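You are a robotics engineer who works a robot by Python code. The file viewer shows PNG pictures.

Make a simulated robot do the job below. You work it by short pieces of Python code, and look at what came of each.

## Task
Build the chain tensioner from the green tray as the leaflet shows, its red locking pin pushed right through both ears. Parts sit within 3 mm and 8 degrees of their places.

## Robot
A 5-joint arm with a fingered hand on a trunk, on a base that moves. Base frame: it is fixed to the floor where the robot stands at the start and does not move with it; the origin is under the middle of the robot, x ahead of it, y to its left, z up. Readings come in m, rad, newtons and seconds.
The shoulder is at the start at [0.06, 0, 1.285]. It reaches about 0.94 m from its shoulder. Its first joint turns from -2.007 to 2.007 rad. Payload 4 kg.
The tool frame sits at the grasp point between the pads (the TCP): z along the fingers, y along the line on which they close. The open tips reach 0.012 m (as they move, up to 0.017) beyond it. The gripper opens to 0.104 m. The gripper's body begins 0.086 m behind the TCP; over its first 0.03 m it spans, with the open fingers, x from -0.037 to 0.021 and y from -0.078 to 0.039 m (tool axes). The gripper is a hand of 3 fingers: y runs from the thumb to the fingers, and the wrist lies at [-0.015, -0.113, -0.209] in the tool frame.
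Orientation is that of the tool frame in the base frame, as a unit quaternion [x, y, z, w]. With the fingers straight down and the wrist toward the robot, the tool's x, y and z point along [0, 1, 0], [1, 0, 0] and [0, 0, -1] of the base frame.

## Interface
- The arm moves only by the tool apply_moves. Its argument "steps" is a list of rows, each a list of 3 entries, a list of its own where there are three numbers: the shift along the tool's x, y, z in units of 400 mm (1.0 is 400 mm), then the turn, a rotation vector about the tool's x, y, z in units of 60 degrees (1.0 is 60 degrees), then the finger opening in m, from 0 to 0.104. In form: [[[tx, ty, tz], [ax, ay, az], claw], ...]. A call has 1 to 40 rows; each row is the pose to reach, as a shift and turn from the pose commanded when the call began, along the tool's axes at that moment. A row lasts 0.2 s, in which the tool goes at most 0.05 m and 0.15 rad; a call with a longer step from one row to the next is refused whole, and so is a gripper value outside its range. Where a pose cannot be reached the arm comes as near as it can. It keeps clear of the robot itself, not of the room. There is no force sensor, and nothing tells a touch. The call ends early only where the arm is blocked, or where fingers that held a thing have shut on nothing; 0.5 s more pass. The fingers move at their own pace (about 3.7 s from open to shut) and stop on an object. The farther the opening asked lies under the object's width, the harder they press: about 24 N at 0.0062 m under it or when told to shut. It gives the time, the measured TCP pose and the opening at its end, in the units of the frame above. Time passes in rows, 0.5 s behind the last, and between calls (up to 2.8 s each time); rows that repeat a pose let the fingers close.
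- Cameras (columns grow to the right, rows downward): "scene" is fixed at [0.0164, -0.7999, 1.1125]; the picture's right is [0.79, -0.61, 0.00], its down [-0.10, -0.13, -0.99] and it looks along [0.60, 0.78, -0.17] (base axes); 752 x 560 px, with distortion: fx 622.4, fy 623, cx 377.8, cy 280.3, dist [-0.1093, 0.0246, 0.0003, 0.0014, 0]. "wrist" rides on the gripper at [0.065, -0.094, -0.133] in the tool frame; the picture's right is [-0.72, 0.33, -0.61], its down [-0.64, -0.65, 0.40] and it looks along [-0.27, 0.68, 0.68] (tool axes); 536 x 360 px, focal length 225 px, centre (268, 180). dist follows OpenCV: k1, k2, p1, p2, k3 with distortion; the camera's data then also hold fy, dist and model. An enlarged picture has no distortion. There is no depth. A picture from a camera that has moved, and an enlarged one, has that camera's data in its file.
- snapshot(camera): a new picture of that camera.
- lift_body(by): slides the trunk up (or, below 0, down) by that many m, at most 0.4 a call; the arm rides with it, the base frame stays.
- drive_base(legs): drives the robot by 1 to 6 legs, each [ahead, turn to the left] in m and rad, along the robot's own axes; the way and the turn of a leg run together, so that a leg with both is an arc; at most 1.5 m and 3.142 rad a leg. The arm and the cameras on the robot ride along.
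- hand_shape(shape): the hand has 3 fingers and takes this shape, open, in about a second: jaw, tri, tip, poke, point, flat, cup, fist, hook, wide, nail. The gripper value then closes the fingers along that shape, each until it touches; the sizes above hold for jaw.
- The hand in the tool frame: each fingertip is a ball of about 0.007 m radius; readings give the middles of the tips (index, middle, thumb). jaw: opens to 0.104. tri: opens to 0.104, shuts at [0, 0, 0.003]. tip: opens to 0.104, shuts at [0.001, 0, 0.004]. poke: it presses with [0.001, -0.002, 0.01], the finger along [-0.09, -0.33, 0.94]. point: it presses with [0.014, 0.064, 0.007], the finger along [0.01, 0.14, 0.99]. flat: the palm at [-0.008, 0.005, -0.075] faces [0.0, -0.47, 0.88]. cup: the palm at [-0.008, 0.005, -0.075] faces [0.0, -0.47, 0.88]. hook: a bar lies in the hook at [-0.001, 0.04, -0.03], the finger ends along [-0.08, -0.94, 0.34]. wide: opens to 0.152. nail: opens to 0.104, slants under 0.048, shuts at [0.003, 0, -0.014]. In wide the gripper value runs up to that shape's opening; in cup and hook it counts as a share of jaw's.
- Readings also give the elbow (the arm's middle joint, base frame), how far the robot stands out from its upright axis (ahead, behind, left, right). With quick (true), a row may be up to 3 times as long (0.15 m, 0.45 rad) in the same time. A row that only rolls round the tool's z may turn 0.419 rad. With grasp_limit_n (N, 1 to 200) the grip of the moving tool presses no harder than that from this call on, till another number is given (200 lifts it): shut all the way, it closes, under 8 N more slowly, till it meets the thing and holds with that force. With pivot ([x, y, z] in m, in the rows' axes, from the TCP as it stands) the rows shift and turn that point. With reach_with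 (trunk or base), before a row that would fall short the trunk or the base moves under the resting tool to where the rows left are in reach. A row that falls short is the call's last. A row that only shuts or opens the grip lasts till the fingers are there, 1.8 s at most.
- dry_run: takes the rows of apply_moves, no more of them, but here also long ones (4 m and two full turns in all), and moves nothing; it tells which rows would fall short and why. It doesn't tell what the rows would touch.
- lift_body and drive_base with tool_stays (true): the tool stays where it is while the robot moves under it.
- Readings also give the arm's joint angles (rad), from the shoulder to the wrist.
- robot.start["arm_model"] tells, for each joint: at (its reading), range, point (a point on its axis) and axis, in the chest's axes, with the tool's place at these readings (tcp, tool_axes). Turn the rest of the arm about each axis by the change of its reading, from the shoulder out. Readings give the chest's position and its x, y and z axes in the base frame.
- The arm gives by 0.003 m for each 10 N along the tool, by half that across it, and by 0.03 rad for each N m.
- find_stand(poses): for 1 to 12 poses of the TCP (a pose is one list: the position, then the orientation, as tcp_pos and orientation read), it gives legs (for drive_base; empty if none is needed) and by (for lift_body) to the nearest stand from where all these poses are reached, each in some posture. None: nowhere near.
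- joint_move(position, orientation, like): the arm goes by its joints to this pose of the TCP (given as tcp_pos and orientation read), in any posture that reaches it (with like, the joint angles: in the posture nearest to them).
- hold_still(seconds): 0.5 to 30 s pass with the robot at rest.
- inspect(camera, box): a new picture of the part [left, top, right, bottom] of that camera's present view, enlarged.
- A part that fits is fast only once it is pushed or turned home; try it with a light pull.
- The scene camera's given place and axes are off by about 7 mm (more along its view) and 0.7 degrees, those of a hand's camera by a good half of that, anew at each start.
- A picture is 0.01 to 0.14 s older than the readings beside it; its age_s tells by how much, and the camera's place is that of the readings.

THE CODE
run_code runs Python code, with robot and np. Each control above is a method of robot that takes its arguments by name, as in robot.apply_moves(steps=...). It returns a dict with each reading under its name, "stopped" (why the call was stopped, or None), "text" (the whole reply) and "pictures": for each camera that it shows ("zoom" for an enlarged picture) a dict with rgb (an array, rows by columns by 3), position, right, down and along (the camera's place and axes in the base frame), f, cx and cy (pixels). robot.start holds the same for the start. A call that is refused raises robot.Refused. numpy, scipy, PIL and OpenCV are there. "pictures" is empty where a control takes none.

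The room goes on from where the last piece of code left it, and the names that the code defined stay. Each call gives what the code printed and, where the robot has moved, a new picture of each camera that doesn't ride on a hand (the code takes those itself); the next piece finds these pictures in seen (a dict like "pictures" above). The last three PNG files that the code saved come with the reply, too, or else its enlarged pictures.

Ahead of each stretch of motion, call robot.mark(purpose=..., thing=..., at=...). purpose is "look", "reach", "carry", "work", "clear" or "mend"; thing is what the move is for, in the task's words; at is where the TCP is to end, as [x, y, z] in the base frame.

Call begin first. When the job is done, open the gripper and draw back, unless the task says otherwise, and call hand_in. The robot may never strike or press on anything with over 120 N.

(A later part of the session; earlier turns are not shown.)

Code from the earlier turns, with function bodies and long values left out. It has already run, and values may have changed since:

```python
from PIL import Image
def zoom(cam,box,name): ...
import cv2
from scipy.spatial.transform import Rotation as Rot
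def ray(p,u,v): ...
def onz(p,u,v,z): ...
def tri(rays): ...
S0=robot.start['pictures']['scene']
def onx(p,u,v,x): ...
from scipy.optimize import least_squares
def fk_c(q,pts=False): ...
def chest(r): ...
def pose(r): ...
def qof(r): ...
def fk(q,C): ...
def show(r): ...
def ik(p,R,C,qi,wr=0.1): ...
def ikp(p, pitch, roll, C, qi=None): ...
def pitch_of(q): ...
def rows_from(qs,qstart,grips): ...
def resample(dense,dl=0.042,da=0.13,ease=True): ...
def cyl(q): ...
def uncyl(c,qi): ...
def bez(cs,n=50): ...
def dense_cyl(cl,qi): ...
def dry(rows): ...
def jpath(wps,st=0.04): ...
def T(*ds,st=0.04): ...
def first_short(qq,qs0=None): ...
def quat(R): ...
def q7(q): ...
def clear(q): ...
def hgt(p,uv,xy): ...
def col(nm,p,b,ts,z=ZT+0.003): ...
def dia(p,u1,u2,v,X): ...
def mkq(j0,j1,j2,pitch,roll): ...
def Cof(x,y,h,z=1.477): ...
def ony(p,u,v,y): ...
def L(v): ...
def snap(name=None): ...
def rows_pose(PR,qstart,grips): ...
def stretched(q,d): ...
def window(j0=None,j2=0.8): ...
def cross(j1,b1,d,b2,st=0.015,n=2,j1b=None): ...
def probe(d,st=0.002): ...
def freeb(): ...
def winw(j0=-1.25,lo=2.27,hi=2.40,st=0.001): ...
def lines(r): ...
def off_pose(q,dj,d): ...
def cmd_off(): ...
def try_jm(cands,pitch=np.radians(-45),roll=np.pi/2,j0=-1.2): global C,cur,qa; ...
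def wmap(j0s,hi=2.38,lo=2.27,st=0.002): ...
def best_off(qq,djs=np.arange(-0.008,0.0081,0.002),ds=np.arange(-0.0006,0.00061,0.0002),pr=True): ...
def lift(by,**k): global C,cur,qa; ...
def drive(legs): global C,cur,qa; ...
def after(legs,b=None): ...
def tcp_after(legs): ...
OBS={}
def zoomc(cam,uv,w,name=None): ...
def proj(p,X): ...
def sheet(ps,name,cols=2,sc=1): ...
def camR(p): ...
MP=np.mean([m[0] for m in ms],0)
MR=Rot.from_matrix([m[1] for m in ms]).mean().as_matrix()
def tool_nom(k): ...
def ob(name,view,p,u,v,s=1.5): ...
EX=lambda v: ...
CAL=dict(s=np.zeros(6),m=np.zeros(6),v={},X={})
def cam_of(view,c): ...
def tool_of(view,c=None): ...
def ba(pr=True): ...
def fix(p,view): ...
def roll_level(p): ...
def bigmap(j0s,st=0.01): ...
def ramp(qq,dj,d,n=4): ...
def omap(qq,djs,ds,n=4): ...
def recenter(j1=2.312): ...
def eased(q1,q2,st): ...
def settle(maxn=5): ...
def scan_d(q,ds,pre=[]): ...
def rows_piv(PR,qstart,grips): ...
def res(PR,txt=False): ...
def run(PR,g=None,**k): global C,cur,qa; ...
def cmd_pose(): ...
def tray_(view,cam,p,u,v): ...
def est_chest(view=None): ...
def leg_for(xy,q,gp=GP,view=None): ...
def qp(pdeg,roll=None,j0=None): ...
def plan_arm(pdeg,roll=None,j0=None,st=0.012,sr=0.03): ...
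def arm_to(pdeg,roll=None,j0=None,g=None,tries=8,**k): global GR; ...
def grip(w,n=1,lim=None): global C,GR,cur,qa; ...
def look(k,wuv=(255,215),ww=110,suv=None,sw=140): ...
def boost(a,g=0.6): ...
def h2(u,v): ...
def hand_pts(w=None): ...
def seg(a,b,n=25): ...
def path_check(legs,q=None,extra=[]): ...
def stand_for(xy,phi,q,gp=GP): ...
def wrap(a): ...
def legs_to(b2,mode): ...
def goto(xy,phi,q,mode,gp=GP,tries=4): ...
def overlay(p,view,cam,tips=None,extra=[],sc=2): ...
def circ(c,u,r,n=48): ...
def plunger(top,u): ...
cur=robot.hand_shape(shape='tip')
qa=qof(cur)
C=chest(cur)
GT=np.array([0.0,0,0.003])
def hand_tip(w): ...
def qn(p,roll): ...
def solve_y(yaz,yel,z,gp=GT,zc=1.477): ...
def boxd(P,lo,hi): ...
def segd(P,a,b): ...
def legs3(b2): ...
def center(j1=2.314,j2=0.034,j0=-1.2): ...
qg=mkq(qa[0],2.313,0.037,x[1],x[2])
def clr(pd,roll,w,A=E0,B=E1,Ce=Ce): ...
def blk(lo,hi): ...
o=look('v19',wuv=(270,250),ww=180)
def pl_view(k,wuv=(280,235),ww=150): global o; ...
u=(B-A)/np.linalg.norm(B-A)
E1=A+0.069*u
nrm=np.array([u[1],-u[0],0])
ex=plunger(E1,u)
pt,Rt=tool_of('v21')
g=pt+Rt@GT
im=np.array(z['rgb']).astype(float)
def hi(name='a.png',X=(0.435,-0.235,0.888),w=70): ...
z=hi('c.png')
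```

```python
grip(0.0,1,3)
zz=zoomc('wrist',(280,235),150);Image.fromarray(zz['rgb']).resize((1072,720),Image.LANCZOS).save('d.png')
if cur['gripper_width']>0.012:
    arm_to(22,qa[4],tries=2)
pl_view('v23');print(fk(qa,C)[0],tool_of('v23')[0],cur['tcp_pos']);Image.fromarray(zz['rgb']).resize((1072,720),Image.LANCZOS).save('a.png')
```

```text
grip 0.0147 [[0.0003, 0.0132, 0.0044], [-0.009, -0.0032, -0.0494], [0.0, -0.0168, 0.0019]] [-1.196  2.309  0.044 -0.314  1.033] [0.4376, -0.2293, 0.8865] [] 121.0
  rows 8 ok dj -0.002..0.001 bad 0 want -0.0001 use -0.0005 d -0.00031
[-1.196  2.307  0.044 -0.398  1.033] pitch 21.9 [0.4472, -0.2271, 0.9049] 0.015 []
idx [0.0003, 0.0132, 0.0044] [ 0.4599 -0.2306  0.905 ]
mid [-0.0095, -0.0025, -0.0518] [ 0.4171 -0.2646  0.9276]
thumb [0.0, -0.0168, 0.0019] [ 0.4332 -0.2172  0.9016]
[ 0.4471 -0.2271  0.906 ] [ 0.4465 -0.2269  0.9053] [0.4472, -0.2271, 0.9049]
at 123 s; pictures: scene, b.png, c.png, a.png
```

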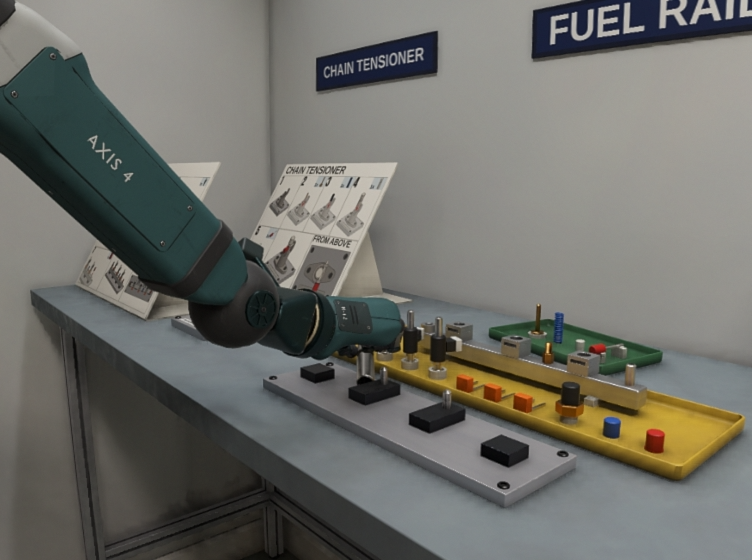

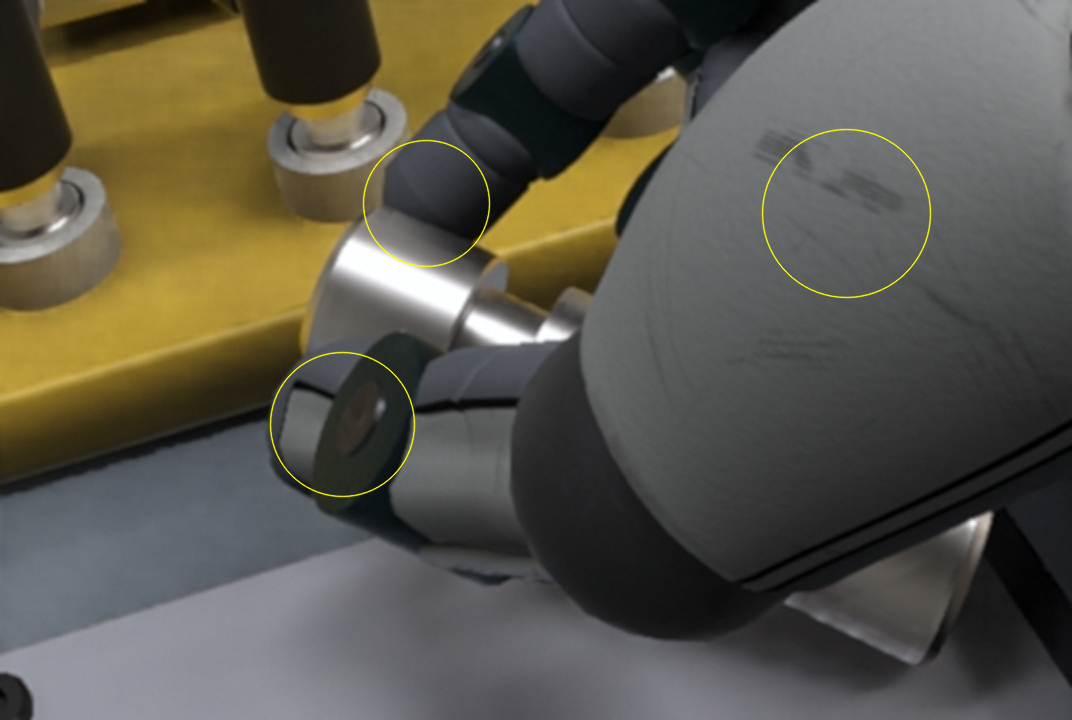

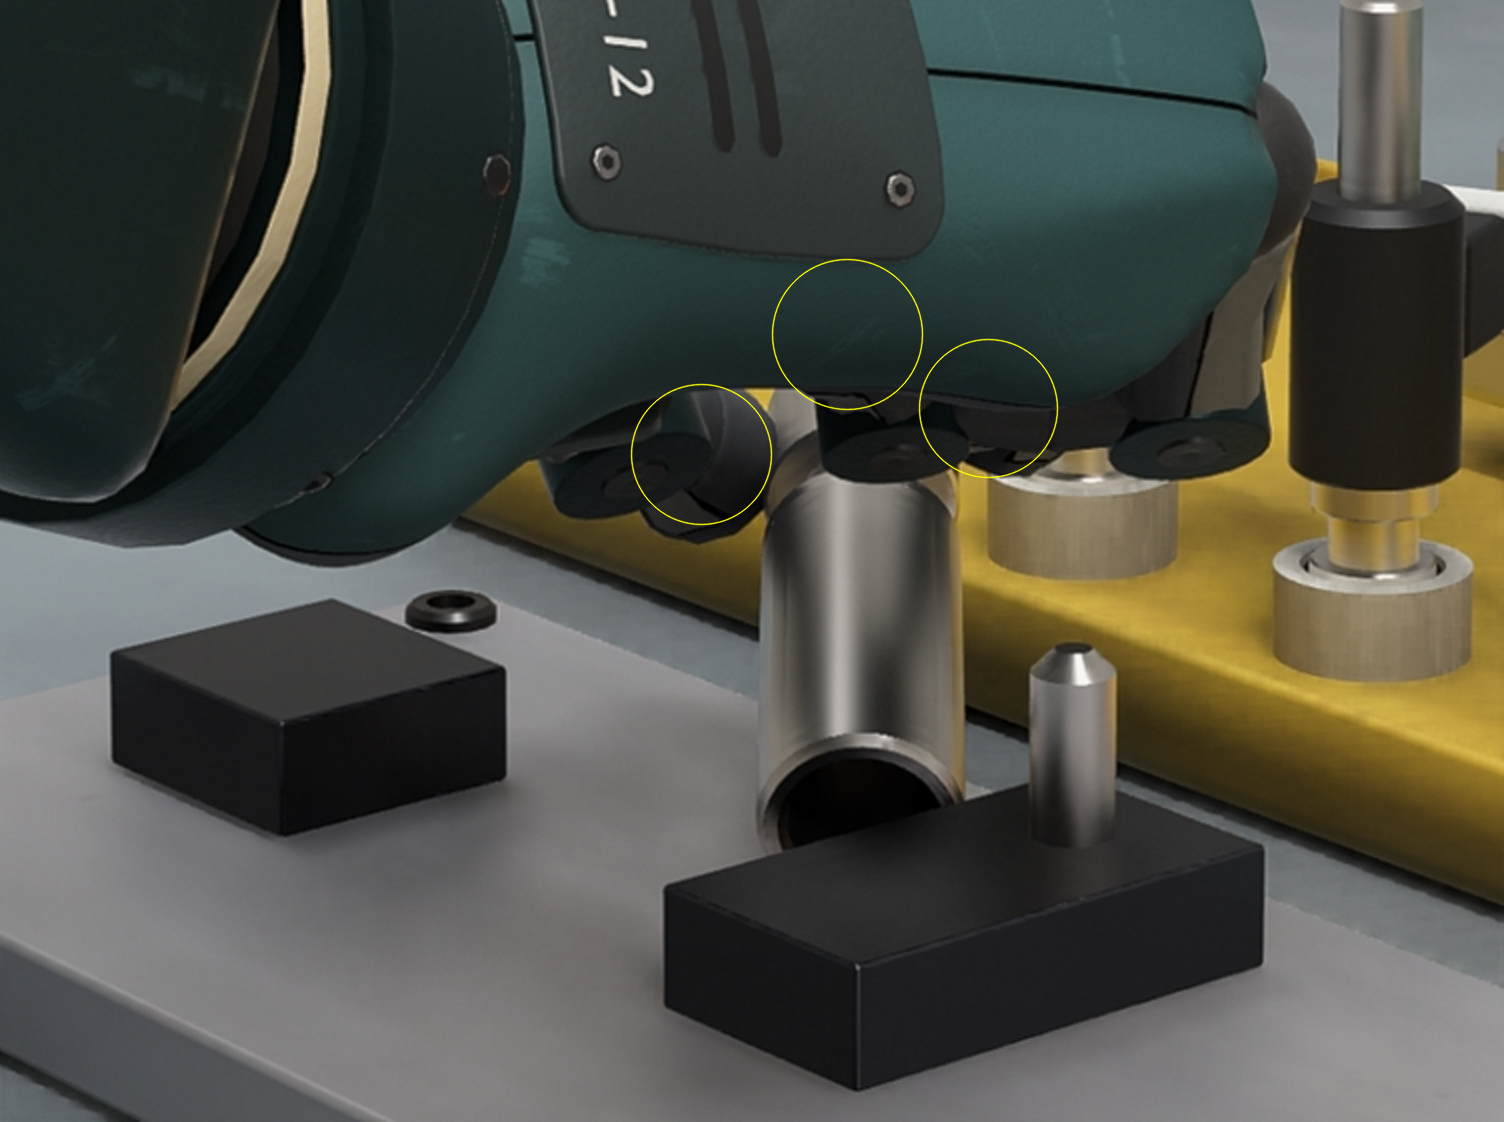

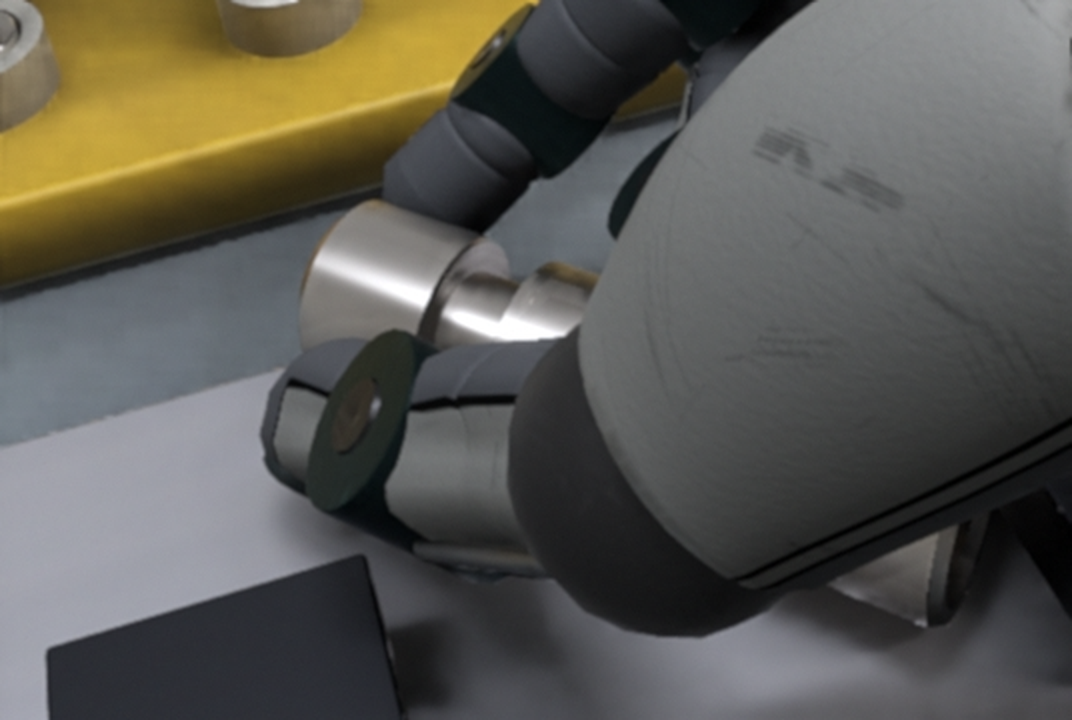

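```python
arm_to(18.5,np.radians(73),tries=2)
pl_view('v24');print(fk(qa,C)[0],tool_of('v24')[0],cur['tcp_pos'])
```

```text
rows 9 ok dj -0.002..0.009 bad 0 want 0.0019 use 0.0019 d -0.00031
[-1.197  2.316  0.035 -0.457  1.269] pitch 18.5 [0.452, -0.225, 0.9263] 0.0151 []
idx [0.0003, 0.0132, 0.0044] [ 0.4655 -0.23    0.9261]
mid [-0.0095, -0.0025, -0.0518] [ 0.4197 -0.2646  0.9403]
thumb [0.0, -0.0168, 0.0019] [ 0.44   -0.2141  0.9258]
[ 0.4521 -0.2251  0.9257] [ 0.4524 -0.2254  0.9272] [0.452, -0.225, 0.9263]
at 125 s; pictures: scene, a.png, b.png, c.png
```

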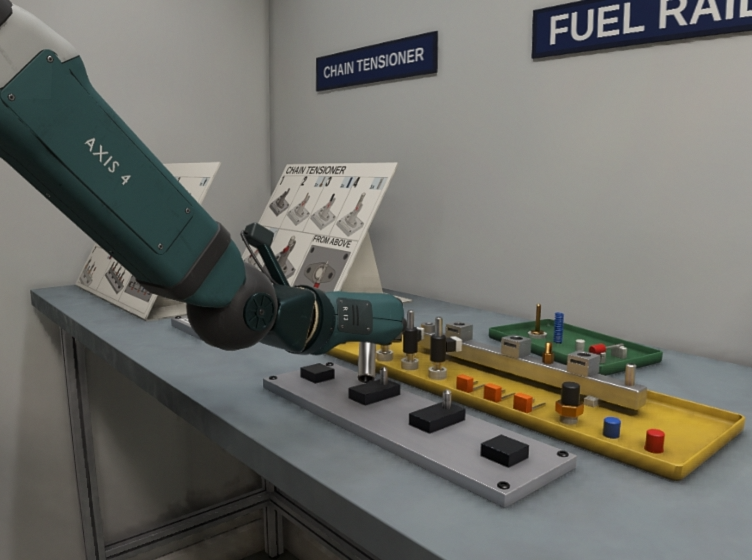

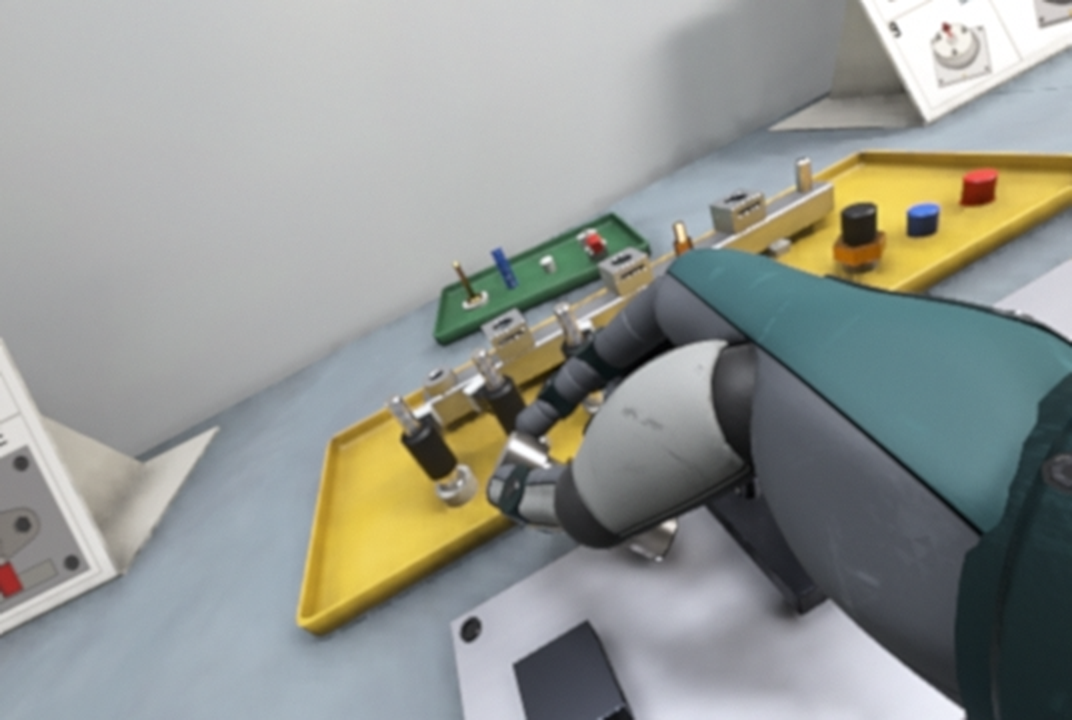

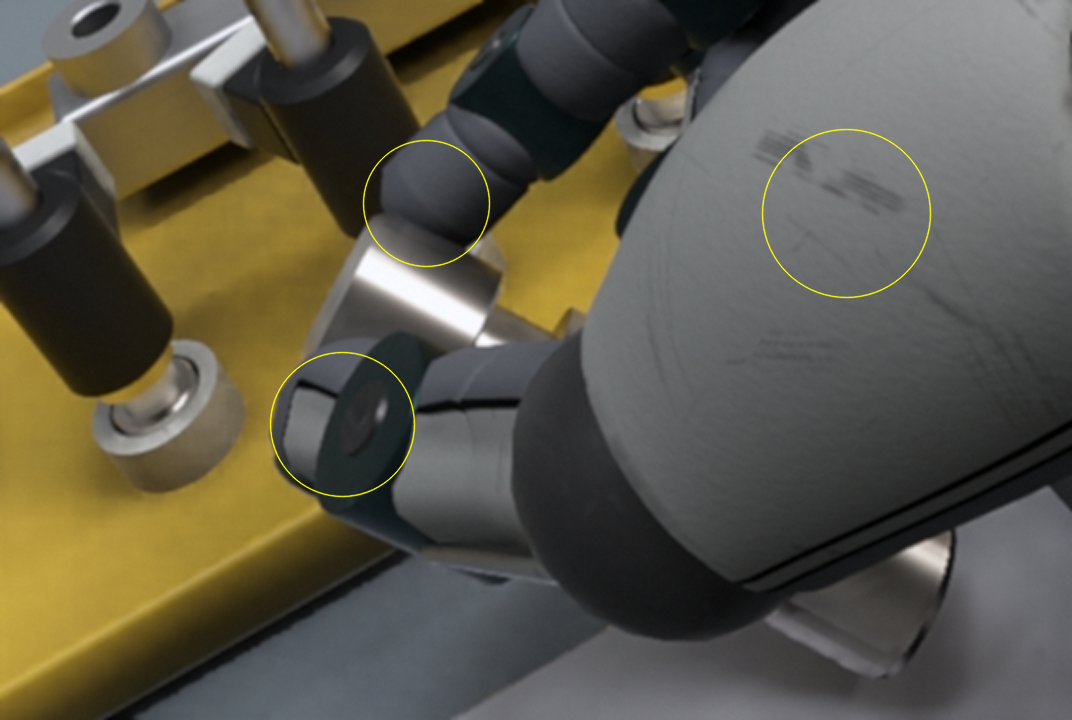

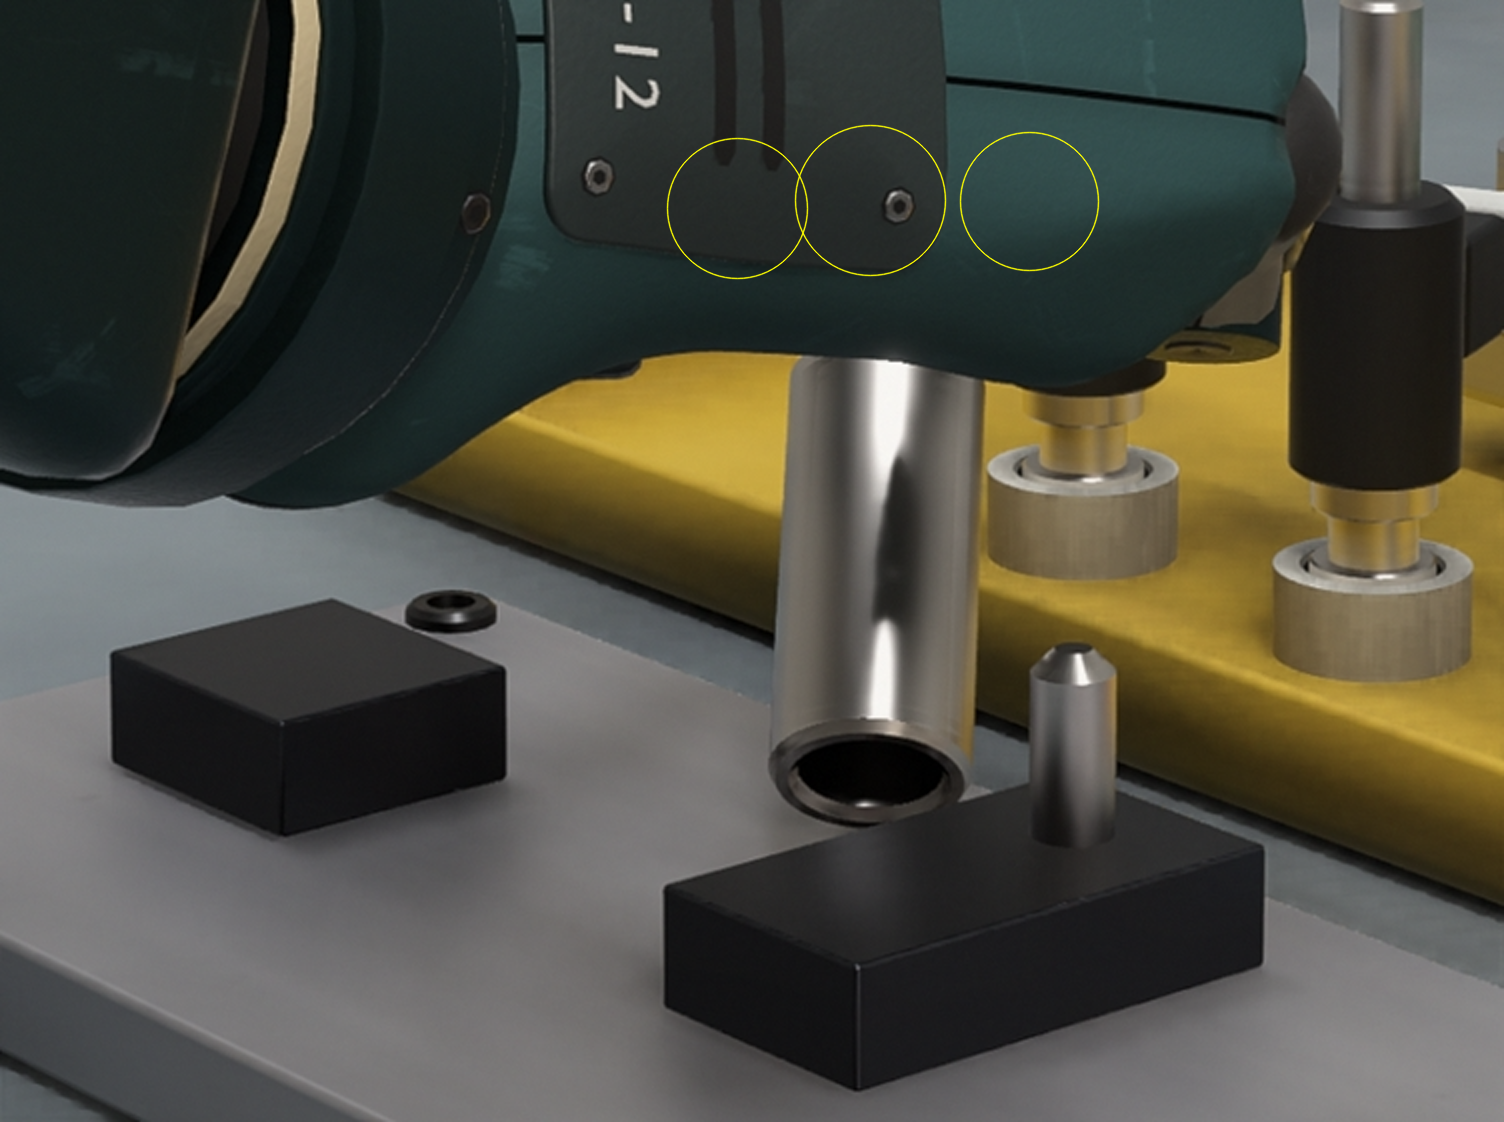

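```python
def fit_pl(view,obs,x0=None,Ln=0.069,pr=True):
    # obs: (cam,pic,u,v,kind,h,r) kind 'c' centre at depth h from head, 'r' on circle, 's' silhouette
    o=OBS[view];rays=[ray(fix(o['wz'],view) if c=='w' else fix(o['s'],'S'),(a+0.5)/2-0.5,(b+0.5)/2-0.5) for c,a,b,*_ in obs]
    def un(x):return x[:3],np.array([x[3],x[4],1])/np.linalg.norm([x[3],x[4],1])
    def f(x):
        T,U=un(x);r=[]
        for (oo,d),(c,a,b,kind,h,rr) in zip(rays,obs):
            d=d/np.linalg.norm(d)
            if kind=='c':r+=list(np.cross(T-U*h-oo,d))
            elif kind=='s':n=np.cross(d,U);r.append(abs((T-oo)@n)/np.linalg.norm(n)-rr)
            else:r.append(np.linalg.norm(np.cross(circ(T-U*h,U,rr,720)-oo,d),axis=1).min())
        return np.array(r)*1000
    s=least_squares(f,x0,x_scale=[.001]*3+[.02]*2,diff_step=None);T,U=un(s.x)
    if pr:
        print('res',s.fun.round(2));print('top',T,'bottom',T-U*Ln,'az %.1f el %.1f'%(np.degrees(np.arctan2(U[1],U[0])),np.degrees(np.arcsin(U[2]))),'lowest',(T-U*Ln)[2]-0.0095*np.hypot(*U[:2]))
        pt,Rt=tool_of(view);Tt=Rt.T@(T-pt);Ut=Rt.T@U;print('tool: top',Tt,'axis',Ut)
        for t in np.array(o['r']['fingertips'])[[0,2]]:
            e=t-Tt;sx=np.cross([0,1,0],Ut);sx/=np.linalg.norm(sx);print('  tip along %.4f off %.4f side %.4f'%(e@Ut,e@sx,e@np.cross(Ut,sx)))
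    return T,U
T,U=fit_pl('v24',[('s',870,771,'c',.069,0),('s',790,390,'s',0,.01),('s',984,390,'s',0,.01),('s',772,740,'s',0,.01),('s',973,740,'s',0,.01),
 ('w',953,550,'r',.0685,.0098),('w',925,635,'r',.0685,.0098),('w',775,622,'s',0,.01),('w',880,675,'s',0,.01),('w',503,272,'r',.0155,.01),('w',478,338,'r',.0155,.01),('w',490,232,'s',0,.01),('w',350,255,'r',.001,.0098),('w',312,335,'r',.001,.0098)],[0.456,-0.218,0.93,0.7,0.9])
ex=plunger(T,U)
Image.fromarray(overlay(o['wz'],'v24','w',extra=ex)).save('a.png')
Image.fromarray(overlay(o['s'],'v24','s',extra=ex)).save('b.png')
```

```text
res [-1.07  0.99  0.48 -0.09 -0.34  0.15 -0.48  0.34  0.08 -0.33 -1.14  0.33  0.61  0.17  0.72  0.1 ]
top [ 0.4555 -0.2206  0.9318] bottom [ 0.4255 -0.2579  0.882 ] az 51.1 el 46.1 lowest 0.8754651420245027
tool: top [ 0.0066 -0.0002  0.0032] axis [0.9444 0.0533 0.3245]
  tip along -0.0048 off -0.0032 side 0.0137
  tip along -0.0075 off -0.0009 side -0.0162
at 125 s; pictures: a.png, b.png
```

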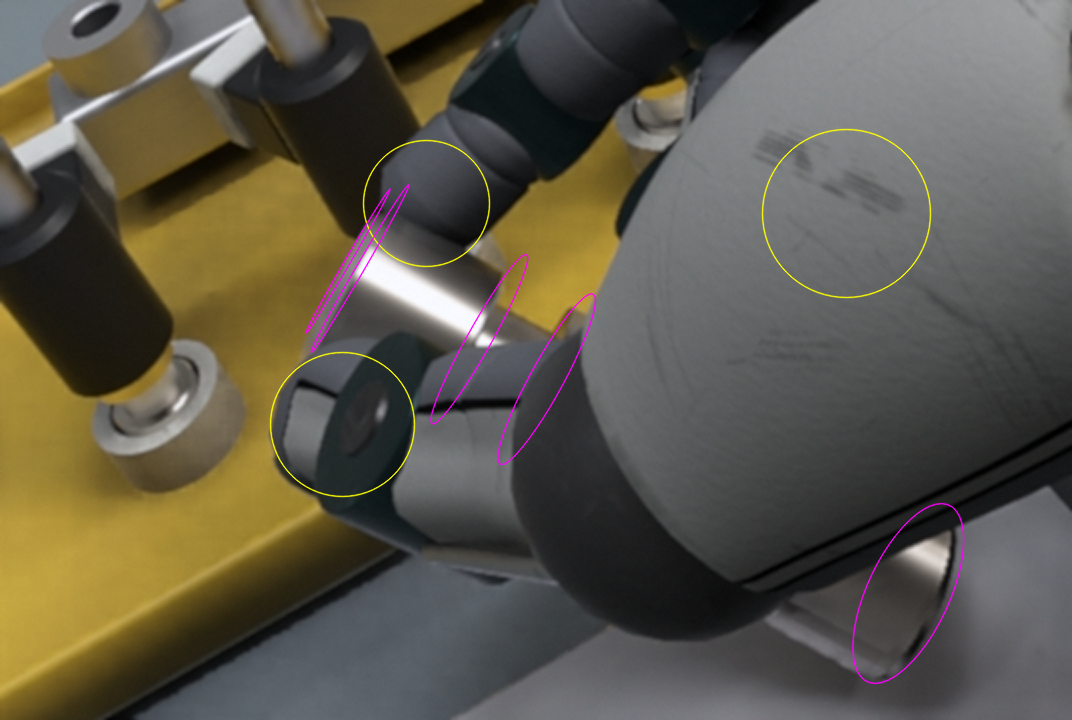

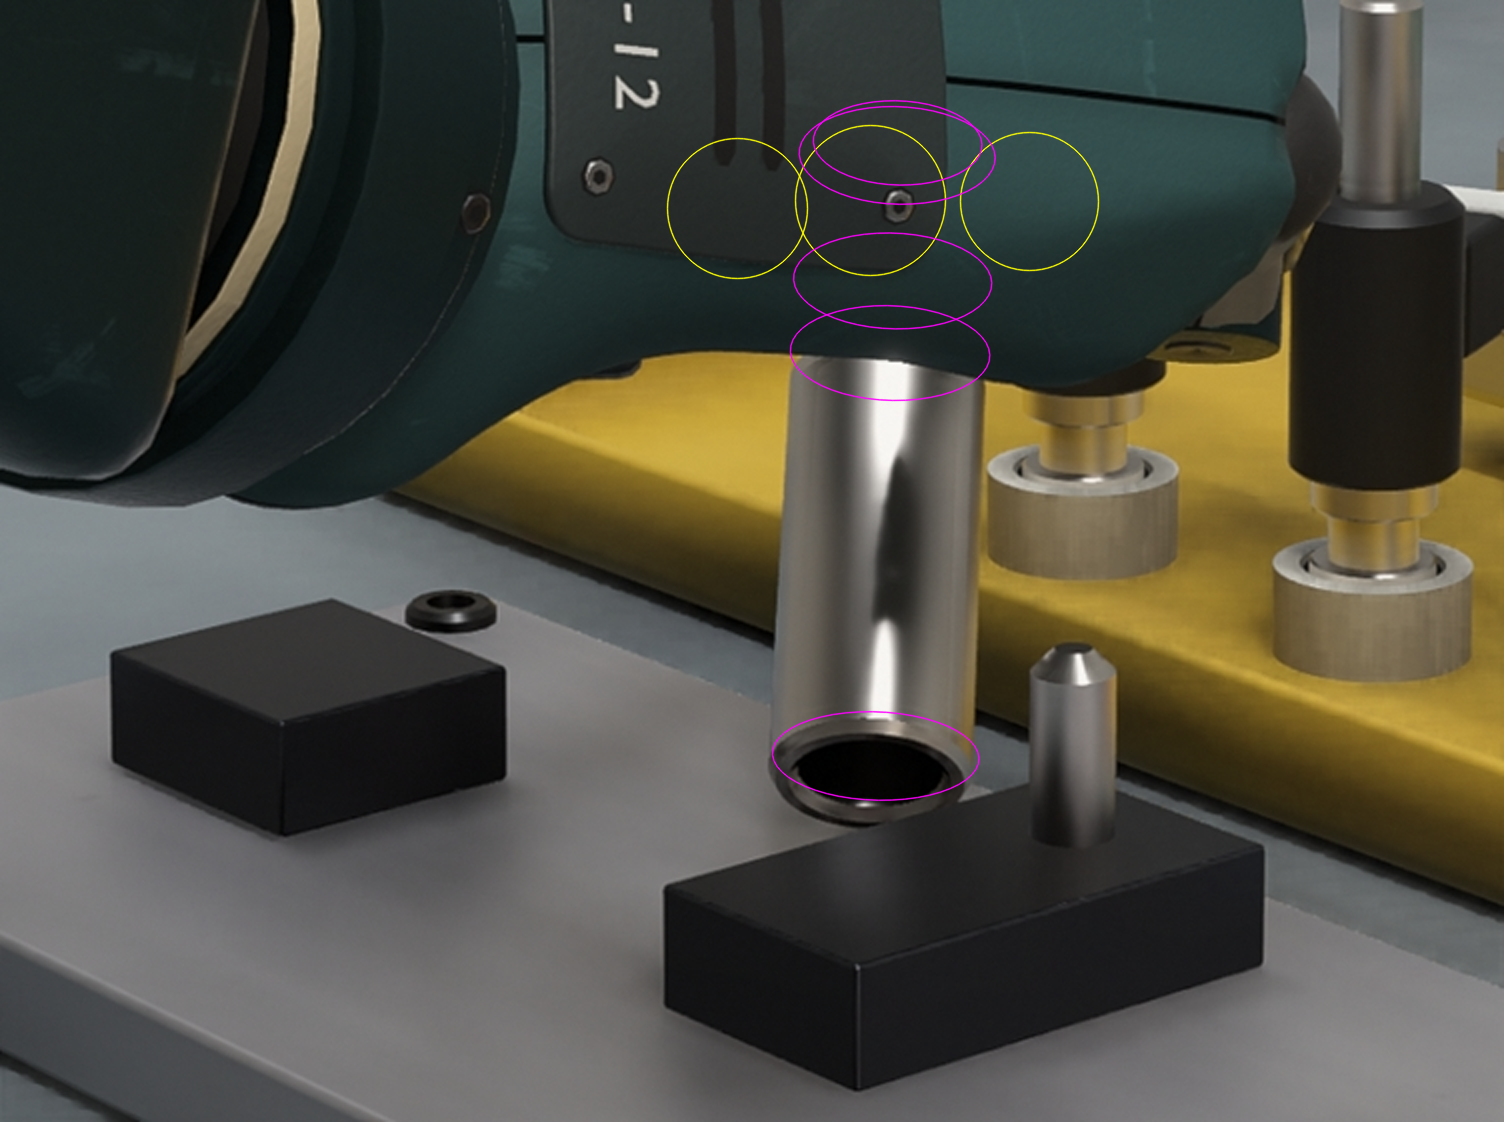

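```python
def renom(k):
    r=OBS[k]['r'];p1,R1=tool_nom(k);p2,R2=fk(qof(r),chest(r));p3,R3=pose(r)
    OBS[k]['raw']=(p1,R1,p2,R2,p3,R3)
D=[]
for k in OBS:
    try:
        renom(k);p1,R1,p2,R2,p3,R3=OBS[k]['raw'];D.append(np.r_[R2.T@(p1-p2),Rot.from_matrix(R2.T@R1).as_rotvec(),R2.T@(p3-p2)])
    except Exception as e:print(k,e)
D=np.array(D)[-16:];DM=D.mean(0);print((DM*1000).round(2),(D.std(0)*1000).round(2))
def setnom(k):
    renom(k);p1,R1,p2,R2,p3,R3=OBS[k]['raw']
    a=p2+R2@DM[:3];b=p3+R2@(DM[:3]-DM[6:9]);p=(p1+a+b)/3;p[2]=0.7*a[2]+0.15*(p1[2]+b[2])
    Rf=R2@EX(DM[3:6]);e=Rot.from_matrix(R1@Rf.T).as_rotvec()
    OBS[k]['nom']=(p,EX(e*[0.15,0.15,0.5])@Rf)
_look=look
def look(k,**kw):
    o=_look(k,**kw);setnom(k);return o
setnom('v24');pt,Rt=tool_of('v24');g=pt+Rt@GT
leg=leg_for(g+[-0.02,-0.006,0],qa,GT,'v24');print(leg);path_check([leg])
drive([leg])
arm_to(16.3,np.radians(77),tries=2)
pl_view('v25');print(fk(qa,C)[0],tool_of('v25')[0],cur['tcp_pos'])
```

```text
v0b 'NoneType' object is not subscriptable
[ 1.16 -0.37 -0.86 -0.55  1.23 -0.19  0.35  0.43 -0.19] [1.25 0.99 0.64 1.17 0.78 1.4  0.89 0.77 0.53]
error radial -0.0208 left -0.0013  z 0.9259
[-0.0539 -0.0695]
{'leafFR': 0.461, 'leafCT': 0.373, 'inj': 0.045, 'rail': 0.13, 'housing': 0.321, 'wall': 0.415} base-wall 0.579 column-edge 0.448 end [-0.3086 -0.3337 -1.0365]
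drive [-0.3087, -0.3337, -1.034] [-1.197  2.316  0.031 -0.454  1.271] [0.4328, -0.231, 0.9269] ['stopped in leg 1: the held thing left the tool; the commanded pose is now the measured one'] dt 2.7
  rows 4 ok dj -0.004..0.012 bad 0 want -0.0005 use -0.0005 d 0.00009
[-1.196  2.307  0.049 -0.501  1.344] pitch 16.3 [0.4378, -0.2319, 0.9363] 0.0 []
idx [0.0018, 0.0035, 0.0039] [ 0.4421 -0.2309  0.9388]
mid [-0.008, -0.0029, -0.0532] [ 0.3993 -0.2689  0.9498]
thumb [0.001, -0.0077, 0.0028] [ 0.4329 -0.2244  0.9384]
[ 0.4375 -0.232   0.9372] [ 0.4367 -0.2318  0.9385] [0.4378, -0.2319, 0.9363]
at 129 s; pictures: scene, a.png, b.png, c.png
```

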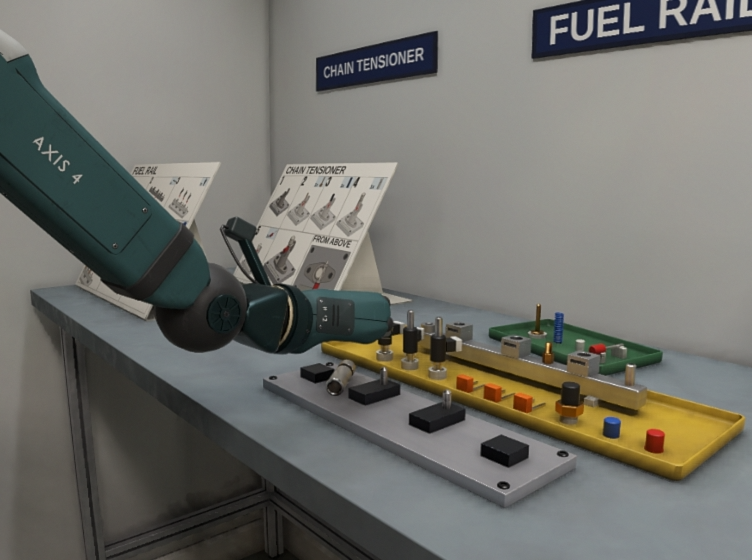

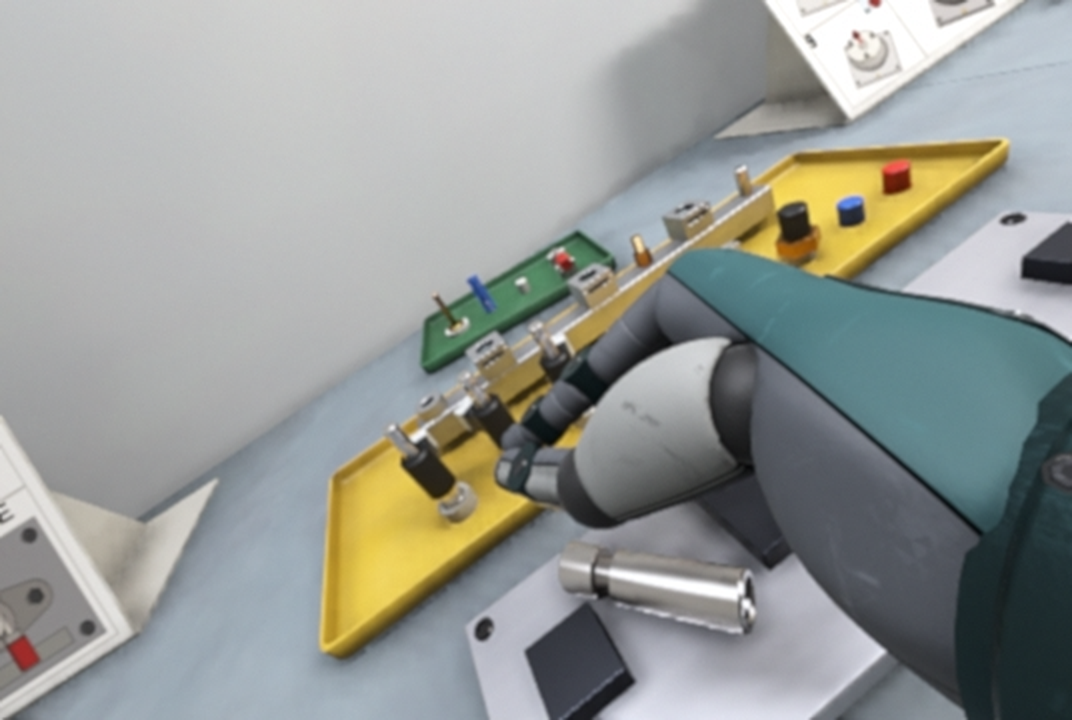

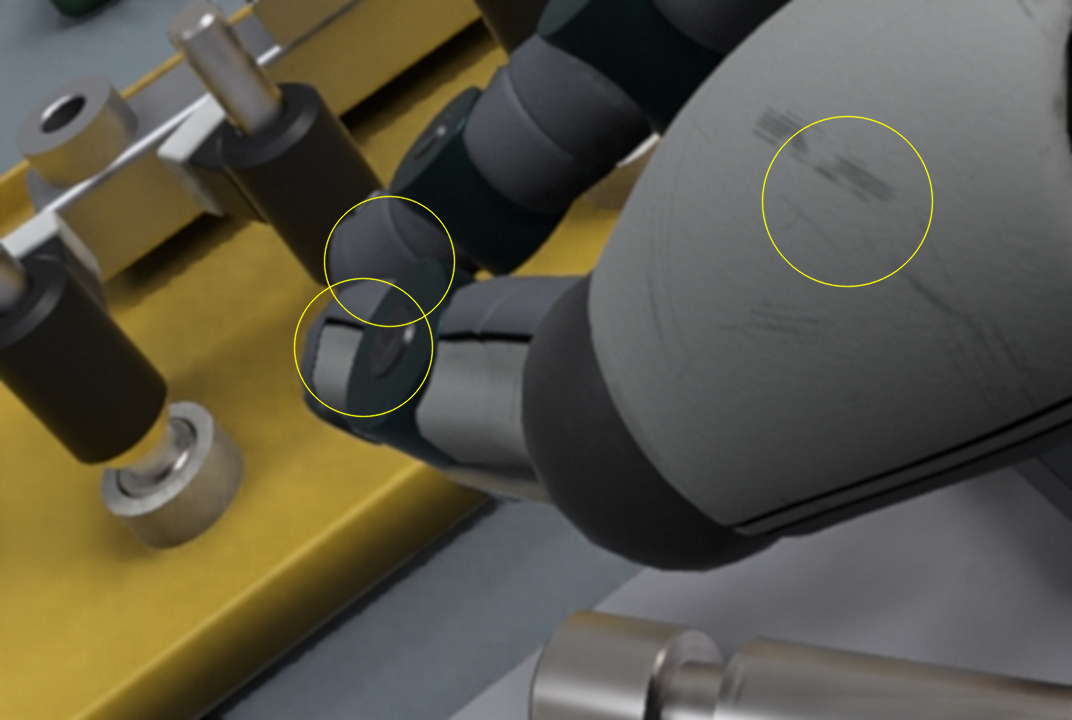

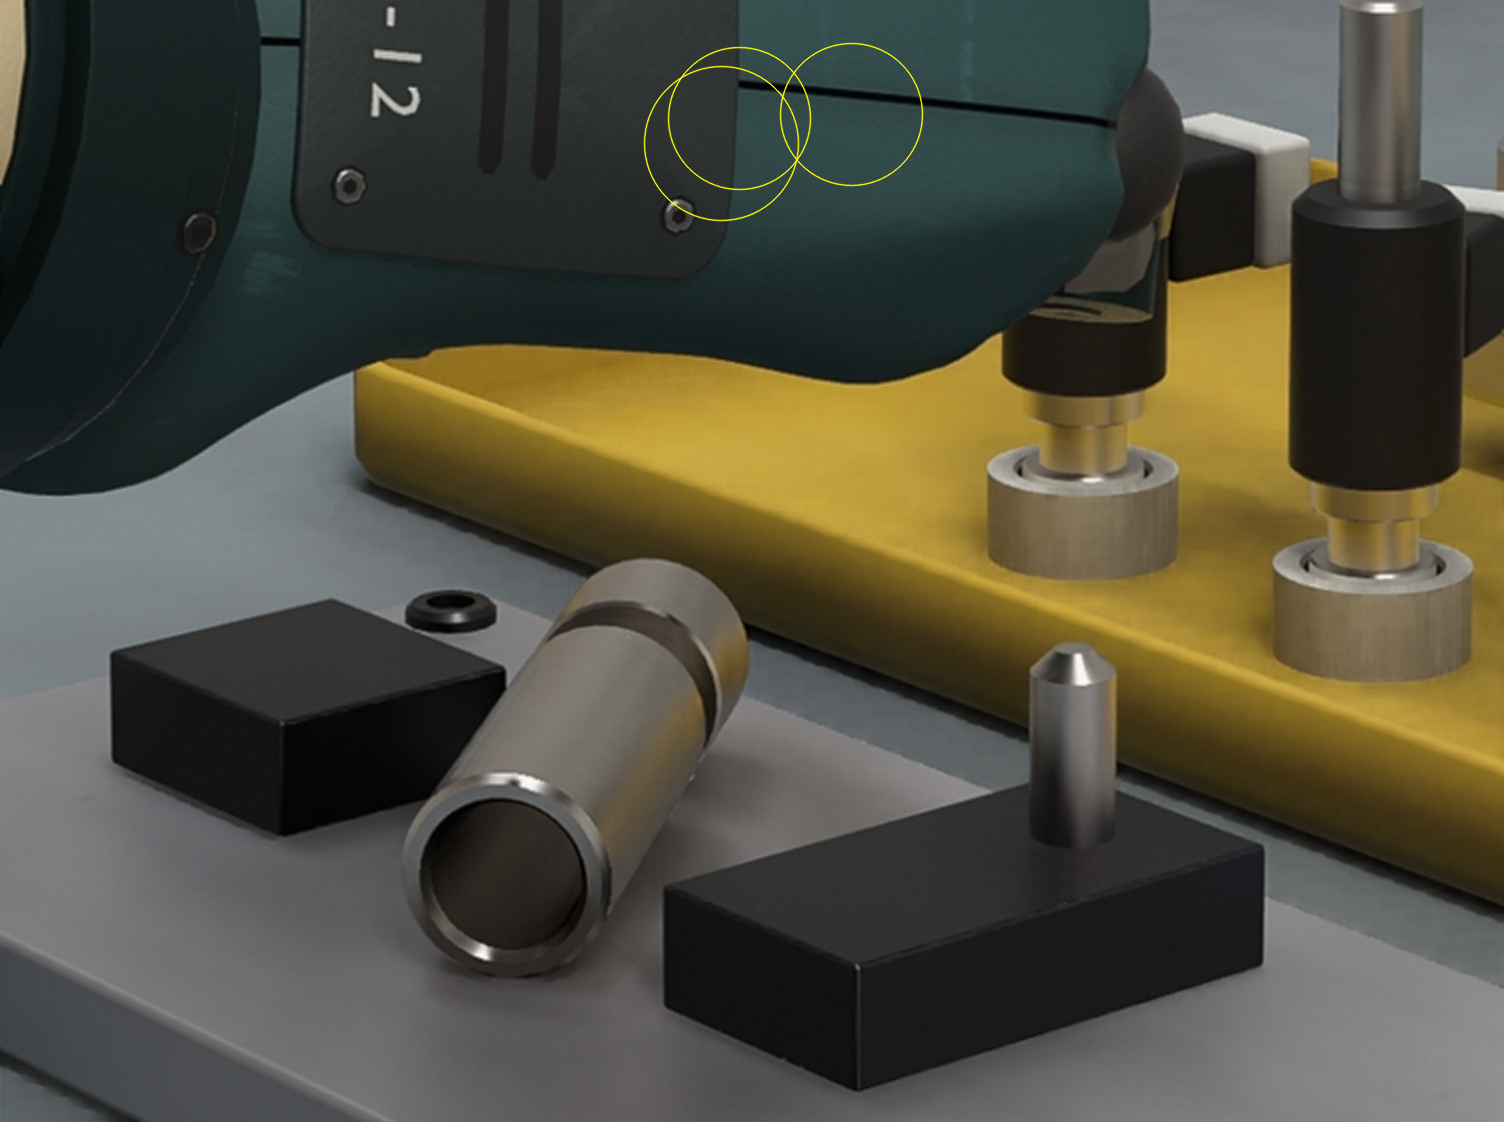

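```python
for k in OBS:
    r=OBS[k].get('r')
    if r:print(k,r['clock'],r['shape'],r['gripper_width'],r['fingertips'],'pitch %.1f roll %.1f'%(np.degrees(pitch_of(qof(r))),np.degrees(qof(r)[4])),r['tcp_pos'],list(OBS[k].keys()))
```

```text
v1 33.3 jaw 0.0455 [[0.0057, 0.0305, 0.0032], [-0.0112, 0.0298, 0.0023], [-0.0011, -0.0306, 0.0031]] pitch -37.8 roll 83.6 [0.159, 0.2374, 1.15] ['r', 'w', 's', 'wz', 'sz', 'nom', 'raw']
v2 35.7 jaw 0.0455 [[0.0057, 0.0305, 0.0032], [-0.0112, 0.0298, 0.0023], [-0.0011, -0.0306, 0.0031]] pitch -37.8 roll 83.6 [0.5378, 0.0786, 1.1498] ['r', 'w', 's', 'wz', 'nom', 'raw']
v0 0.0 jaw 0.1037 [[0.0052, 0.0578, 0.0034], [-0.0112, 0.0597, 0.0038], [0.0003, -0.0588, 0.0018]] pitch -4.1 roll 5.7 [0.2785, 0.1909, 0.6154] ['r', 'w', 'raw']
v3 38.0 jaw 0.0455 [[0.0057, 0.0305, 0.0032], [-0.0112, 0.0298, 0.0023], [-0.0011, -0.0306, 0.0031]] pitch -37.8 roll 83.5 [0.7287, -0.3049, 1.1503] ['r', 'w', 's', 's2', 'nom', 'raw']
v4 39.2 jaw 0.0455 [[0.0057, 0.0305, 0.0032], [-0.0112, 0.0298, 0.0023], [-0.0011, -0.0306, 0.0031]] pitch -30.4 roll 83.7 [0.7461, -0.3006, 1.1255] ['r', 'w', 'raw']
v5 53.8 jaw 0.0455 [[0.0057, 0.0305, 0.0032], [-0.0112, 0.0298, 0.0023], [-0.0011, -0.0306, 0.0031]] pitch 2.9 roll 83.7 [0.786, -0.2989, 0.9963] ['r', 'w', 's', 'wz', 'nom', 'raw']
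v6 55.0 jaw 0.0455 [[0.0057, 0.0305, 0.0032], [-0.0112, 0.0298, 0.0023], [-0.0011, -0.0306, 0.0031]] pitch 2.9 roll 83.7 [0.7808, -0.3037, 0.9956] ['r', 'w', 'wz', 'nom', 'raw']
v7 61.1 jaw 0.0506 [[0.0064, 0.0336, 0.0041], [-0.0112, 0.0331, 0.0037], [-0.0004, -0.0333, 0.0033]] pitch 22.2 roll 72.4 [0.764, -0.3047, 0.9119] ['r', 'w', 'wz', 's', 'nom', 'raw']
v8 64.3 jaw 0.0139 [[0.0062, 0.0101, 0.0037], [-0.011, 0.0129, 0.0039], [-0.0001, -0.0175, 0.0027]] pitch 22.3 roll 72.4 [0.7648, -0.3055, 0.9007] ['r', 'w', 'wz', 's', 'nom', 'raw']
v9 65.2 jaw 0.0136 [[0.0062, 0.0101, 0.0037], [-0.011, 0.0129, 0.0039], [-0.0001, -0.0175, 0.0027]] pitch 22.2 roll 72.4 [0.7653, -0.3055, 0.911] ['r', 'w', 'wz', 's', 'raw']
v10 71.7 jaw 0.0138 [[0.0062, 0.0101, 0.0037], [-0.011, 0.0129, 0.0039], [0.0007, -0.0177, 0.0041]] pitch 3.8 roll 72.6 [0.7801, -0.3032, 0.9855] ['r', 'w', 'wz', 's', 'pz', 'wz2', 'nom', 'raw']
v11 74.0 jaw 0.0121 [[0.0062, 0.0101, 0.0037], [-0.0103, 0.0109, 0.0038], [0.0005, -0.0178, 0.0036]] pitch 3.9 roll 72.6 [0.7493, -0.1664, 0.9849] ['r', 'w', 'wz', 's', 'nom', 'raw']
v12 82.7 jaw 0.0119 [[0.007, 0.0109, 0.0039], [-0.0111, 0.0116, 0.0051], [-0.0001, -0.0176, 0.0023]] pitch 3.9 roll 72.6 [0.6652, -0.0395, 0.9838] ['r', 'w', 'wz', 's', 'nom', 'raw']
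v13 91.5 tip 0.0953 [[0.0009, 0.0553, 0.0036], [-0.0086, -0.0057, -0.0443], [-0.0014, -0.0572, 0.0018]] pitch 3.9 roll 72.6 [0.4612, -0.0009, 0.9858] ['r', 'w', 'wz', 's', 'nom', 'raw']
v14 94.0 tip 0.1029 [[-0.0005, 0.0581, 0.0029], [-0.0098, -0.0038, -0.047], [0.0, -0.0603, 0.0018]] pitch 3.9 roll 72.6 [0.4583, -0.0336, 0.9857] ['r', 'w', 'wz', 's', 'nom', 'pz', 'raw']
v15 108.5 tip 0.0585 [[-0.0009, 0.0363, 0.0039], [-0.0093, -0.0042, -0.0477], [-0.0002, -0.037, 0.0026]] pitch 20.1 roll 62.5 [0.445, -0.2273, 0.9133] ['r', 'w', 'wz', 's', 'nom', 'pz', 'wz2', 'raw']
v16 109.7 tip 0.0585 [[-0.0009, 0.0363, 0.0039], [-0.0093, -0.0042, -0.0477], [-0.0002, -0.037, 0.0026]] pitch 20.0 roll 62.4 [0.4518, -0.2222, 0.9126] ['r', 'w', 'wz', 's', 'nom', 'raw']
v17 111.2 tip 0.0585 [[-0.0009, 0.0363, 0.0039], [-0.0093, -0.0042, -0.0477], [-0.0002, -0.037, 0.0026]] pitch 23.4 roll 59.7 [0.4461, -0.2242, 0.8993] ['r', 'w', 'wz', 's', 'nom', 'raw']
v18 112.8 tip 0.0575 [[-0.0009, 0.0363, 0.0039], [-0.0093, -0.0042, -0.0477], [0.0014, -0.0361, 0.003]] pitch 24.5 roll 59.5 [0.4436, -0.229, 0.8966] ['r', 'w', 'wz', 's', 'nom', 'raw']
v19 114.3 tip 0.0421 [[-0.0002, 0.0271, 0.0038], [-0.0093, -0.0042, -0.0477], [-0.0002, -0.03, 0.0042]] pitch 24.6 roll 59.5 [0.441, -0.2282, 0.8943] ['r', 'w', 'wz', 's', 'nom', 'raw']
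v20 117.4 tip 0.0246 [[-0.0003, 0.0212, 0.004], [-0.0088, -0.0037, -0.0476], [-0.0002, -0.0224, 0.0031]] pitch 26.0 roll 59.1 [0.4406, -0.2288, 0.8891] ['r', 'w', 'wz', 's', 'nom', 'raw']
v21 118.7 tip 0.0241 [[-0.0003, 0.0212, 0.004], [-0.0088, -0.0037, -0.0476], [0.0, -0.0211, 0.0031]] pitch 26.9 roll 59.2 [0.4397, -0.228, 0.888] ['r', 'w', 'wz', 's', 'nom', 'raw']
v22 120.0 tip 0.0212 [[0.0, 0.0189, 0.0036], [-0.0088, -0.0037, -0.0476], [-0.0003, -0.0209, 0.0032]] pitch 26.9 roll 59.2 [0.4375, -0.2294, 0.8865] ['r', 'w', 'wz', 's', 'nom', 'raw']
v23 123.0 tip 0.015 [[0.0003, 0.0132, 0.0044], [-0.0095, -0.0025, -0.0518], [0.0, -0.0168, 0.0019]] pitch 21.9 roll 59.2 [0.4472, -0.2271, 0.9049] ['r', 'w', 'wz', 's', 'nom', 'raw']
v24 125.3 tip 0.0151 [[0.0003, 0.0132, 0.0044], [-0.0095, -0.0025, -0.0518], [0.0, -0.0168, 0.0019]] pitch 18.5 roll 72.7 [0.452, -0.225, 0.9263] ['r', 'w', 'wz', 's', 'nom', 'raw']
v25 129.3 tip 0.0 [[0.0018, 0.0035, 0.0039], [-0.008, -0.0029, -0.0532], [0.001, -0.0077, 0.0028]] pitch 16.3 roll 77.0 [0.4378, -0.2319, 0.9363] ['r', 'w', 'wz', 's', 'raw', 'nom']
at 129 s; pictures: none, as the robot has not moved
```

```python
def canon(k,p=None,c=(0,0,0.0),f=1500,W=520,H=420):
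    # re-project a wrist picture to a fixed virtual view aimed at the grasp point
    p=OBS[k]['wz'] if p is None else p
    R=camR(p);Rt=R@MR.T;pt=p['position']-Rt@MP
    d=pt+Rt@np.array(c)-p['position'];d/=np.linalg.norm(d)
    up=Rt[:,0];r=np.cross(d,up);r/=np.linalg.norm(r);dn=np.cross(d,r)
    K2=np.array([[f,0,W/2],[0,f,H/2],[0,0,1]]);K1=np.array([[p['f'],0,p['cx']],[0,p.get('fy',p['f']),p['cy']],[0,0,1]])
    Hm=K1@R.T@np.c_[r,dn,d]@np.linalg.inv(K2)
    im=cv2.warpPerspective(np.array(p['rgb']),Hm,(W,H),flags=cv2.INTER_CUBIC|cv2.WARP_INVERSE_MAP)
    for x in range(0,W,40):im[::4,x]=(255,0,0)
    for y in range(0,H,40):im[y,::4]=(255,0,0)
    cv2.putText(im,k,(5,20),0,0.7,(255,255,255),2);return im
sheet([canon(k) for k in ('v8','v9','v10','v11','v12')],'a.png',3)
sheet([canon('v22'),canon('v22',zz),canon('v23'),canon('v24')],'b.png',2)
```

```text
at 129 s; pictures: a.png, b.png
```

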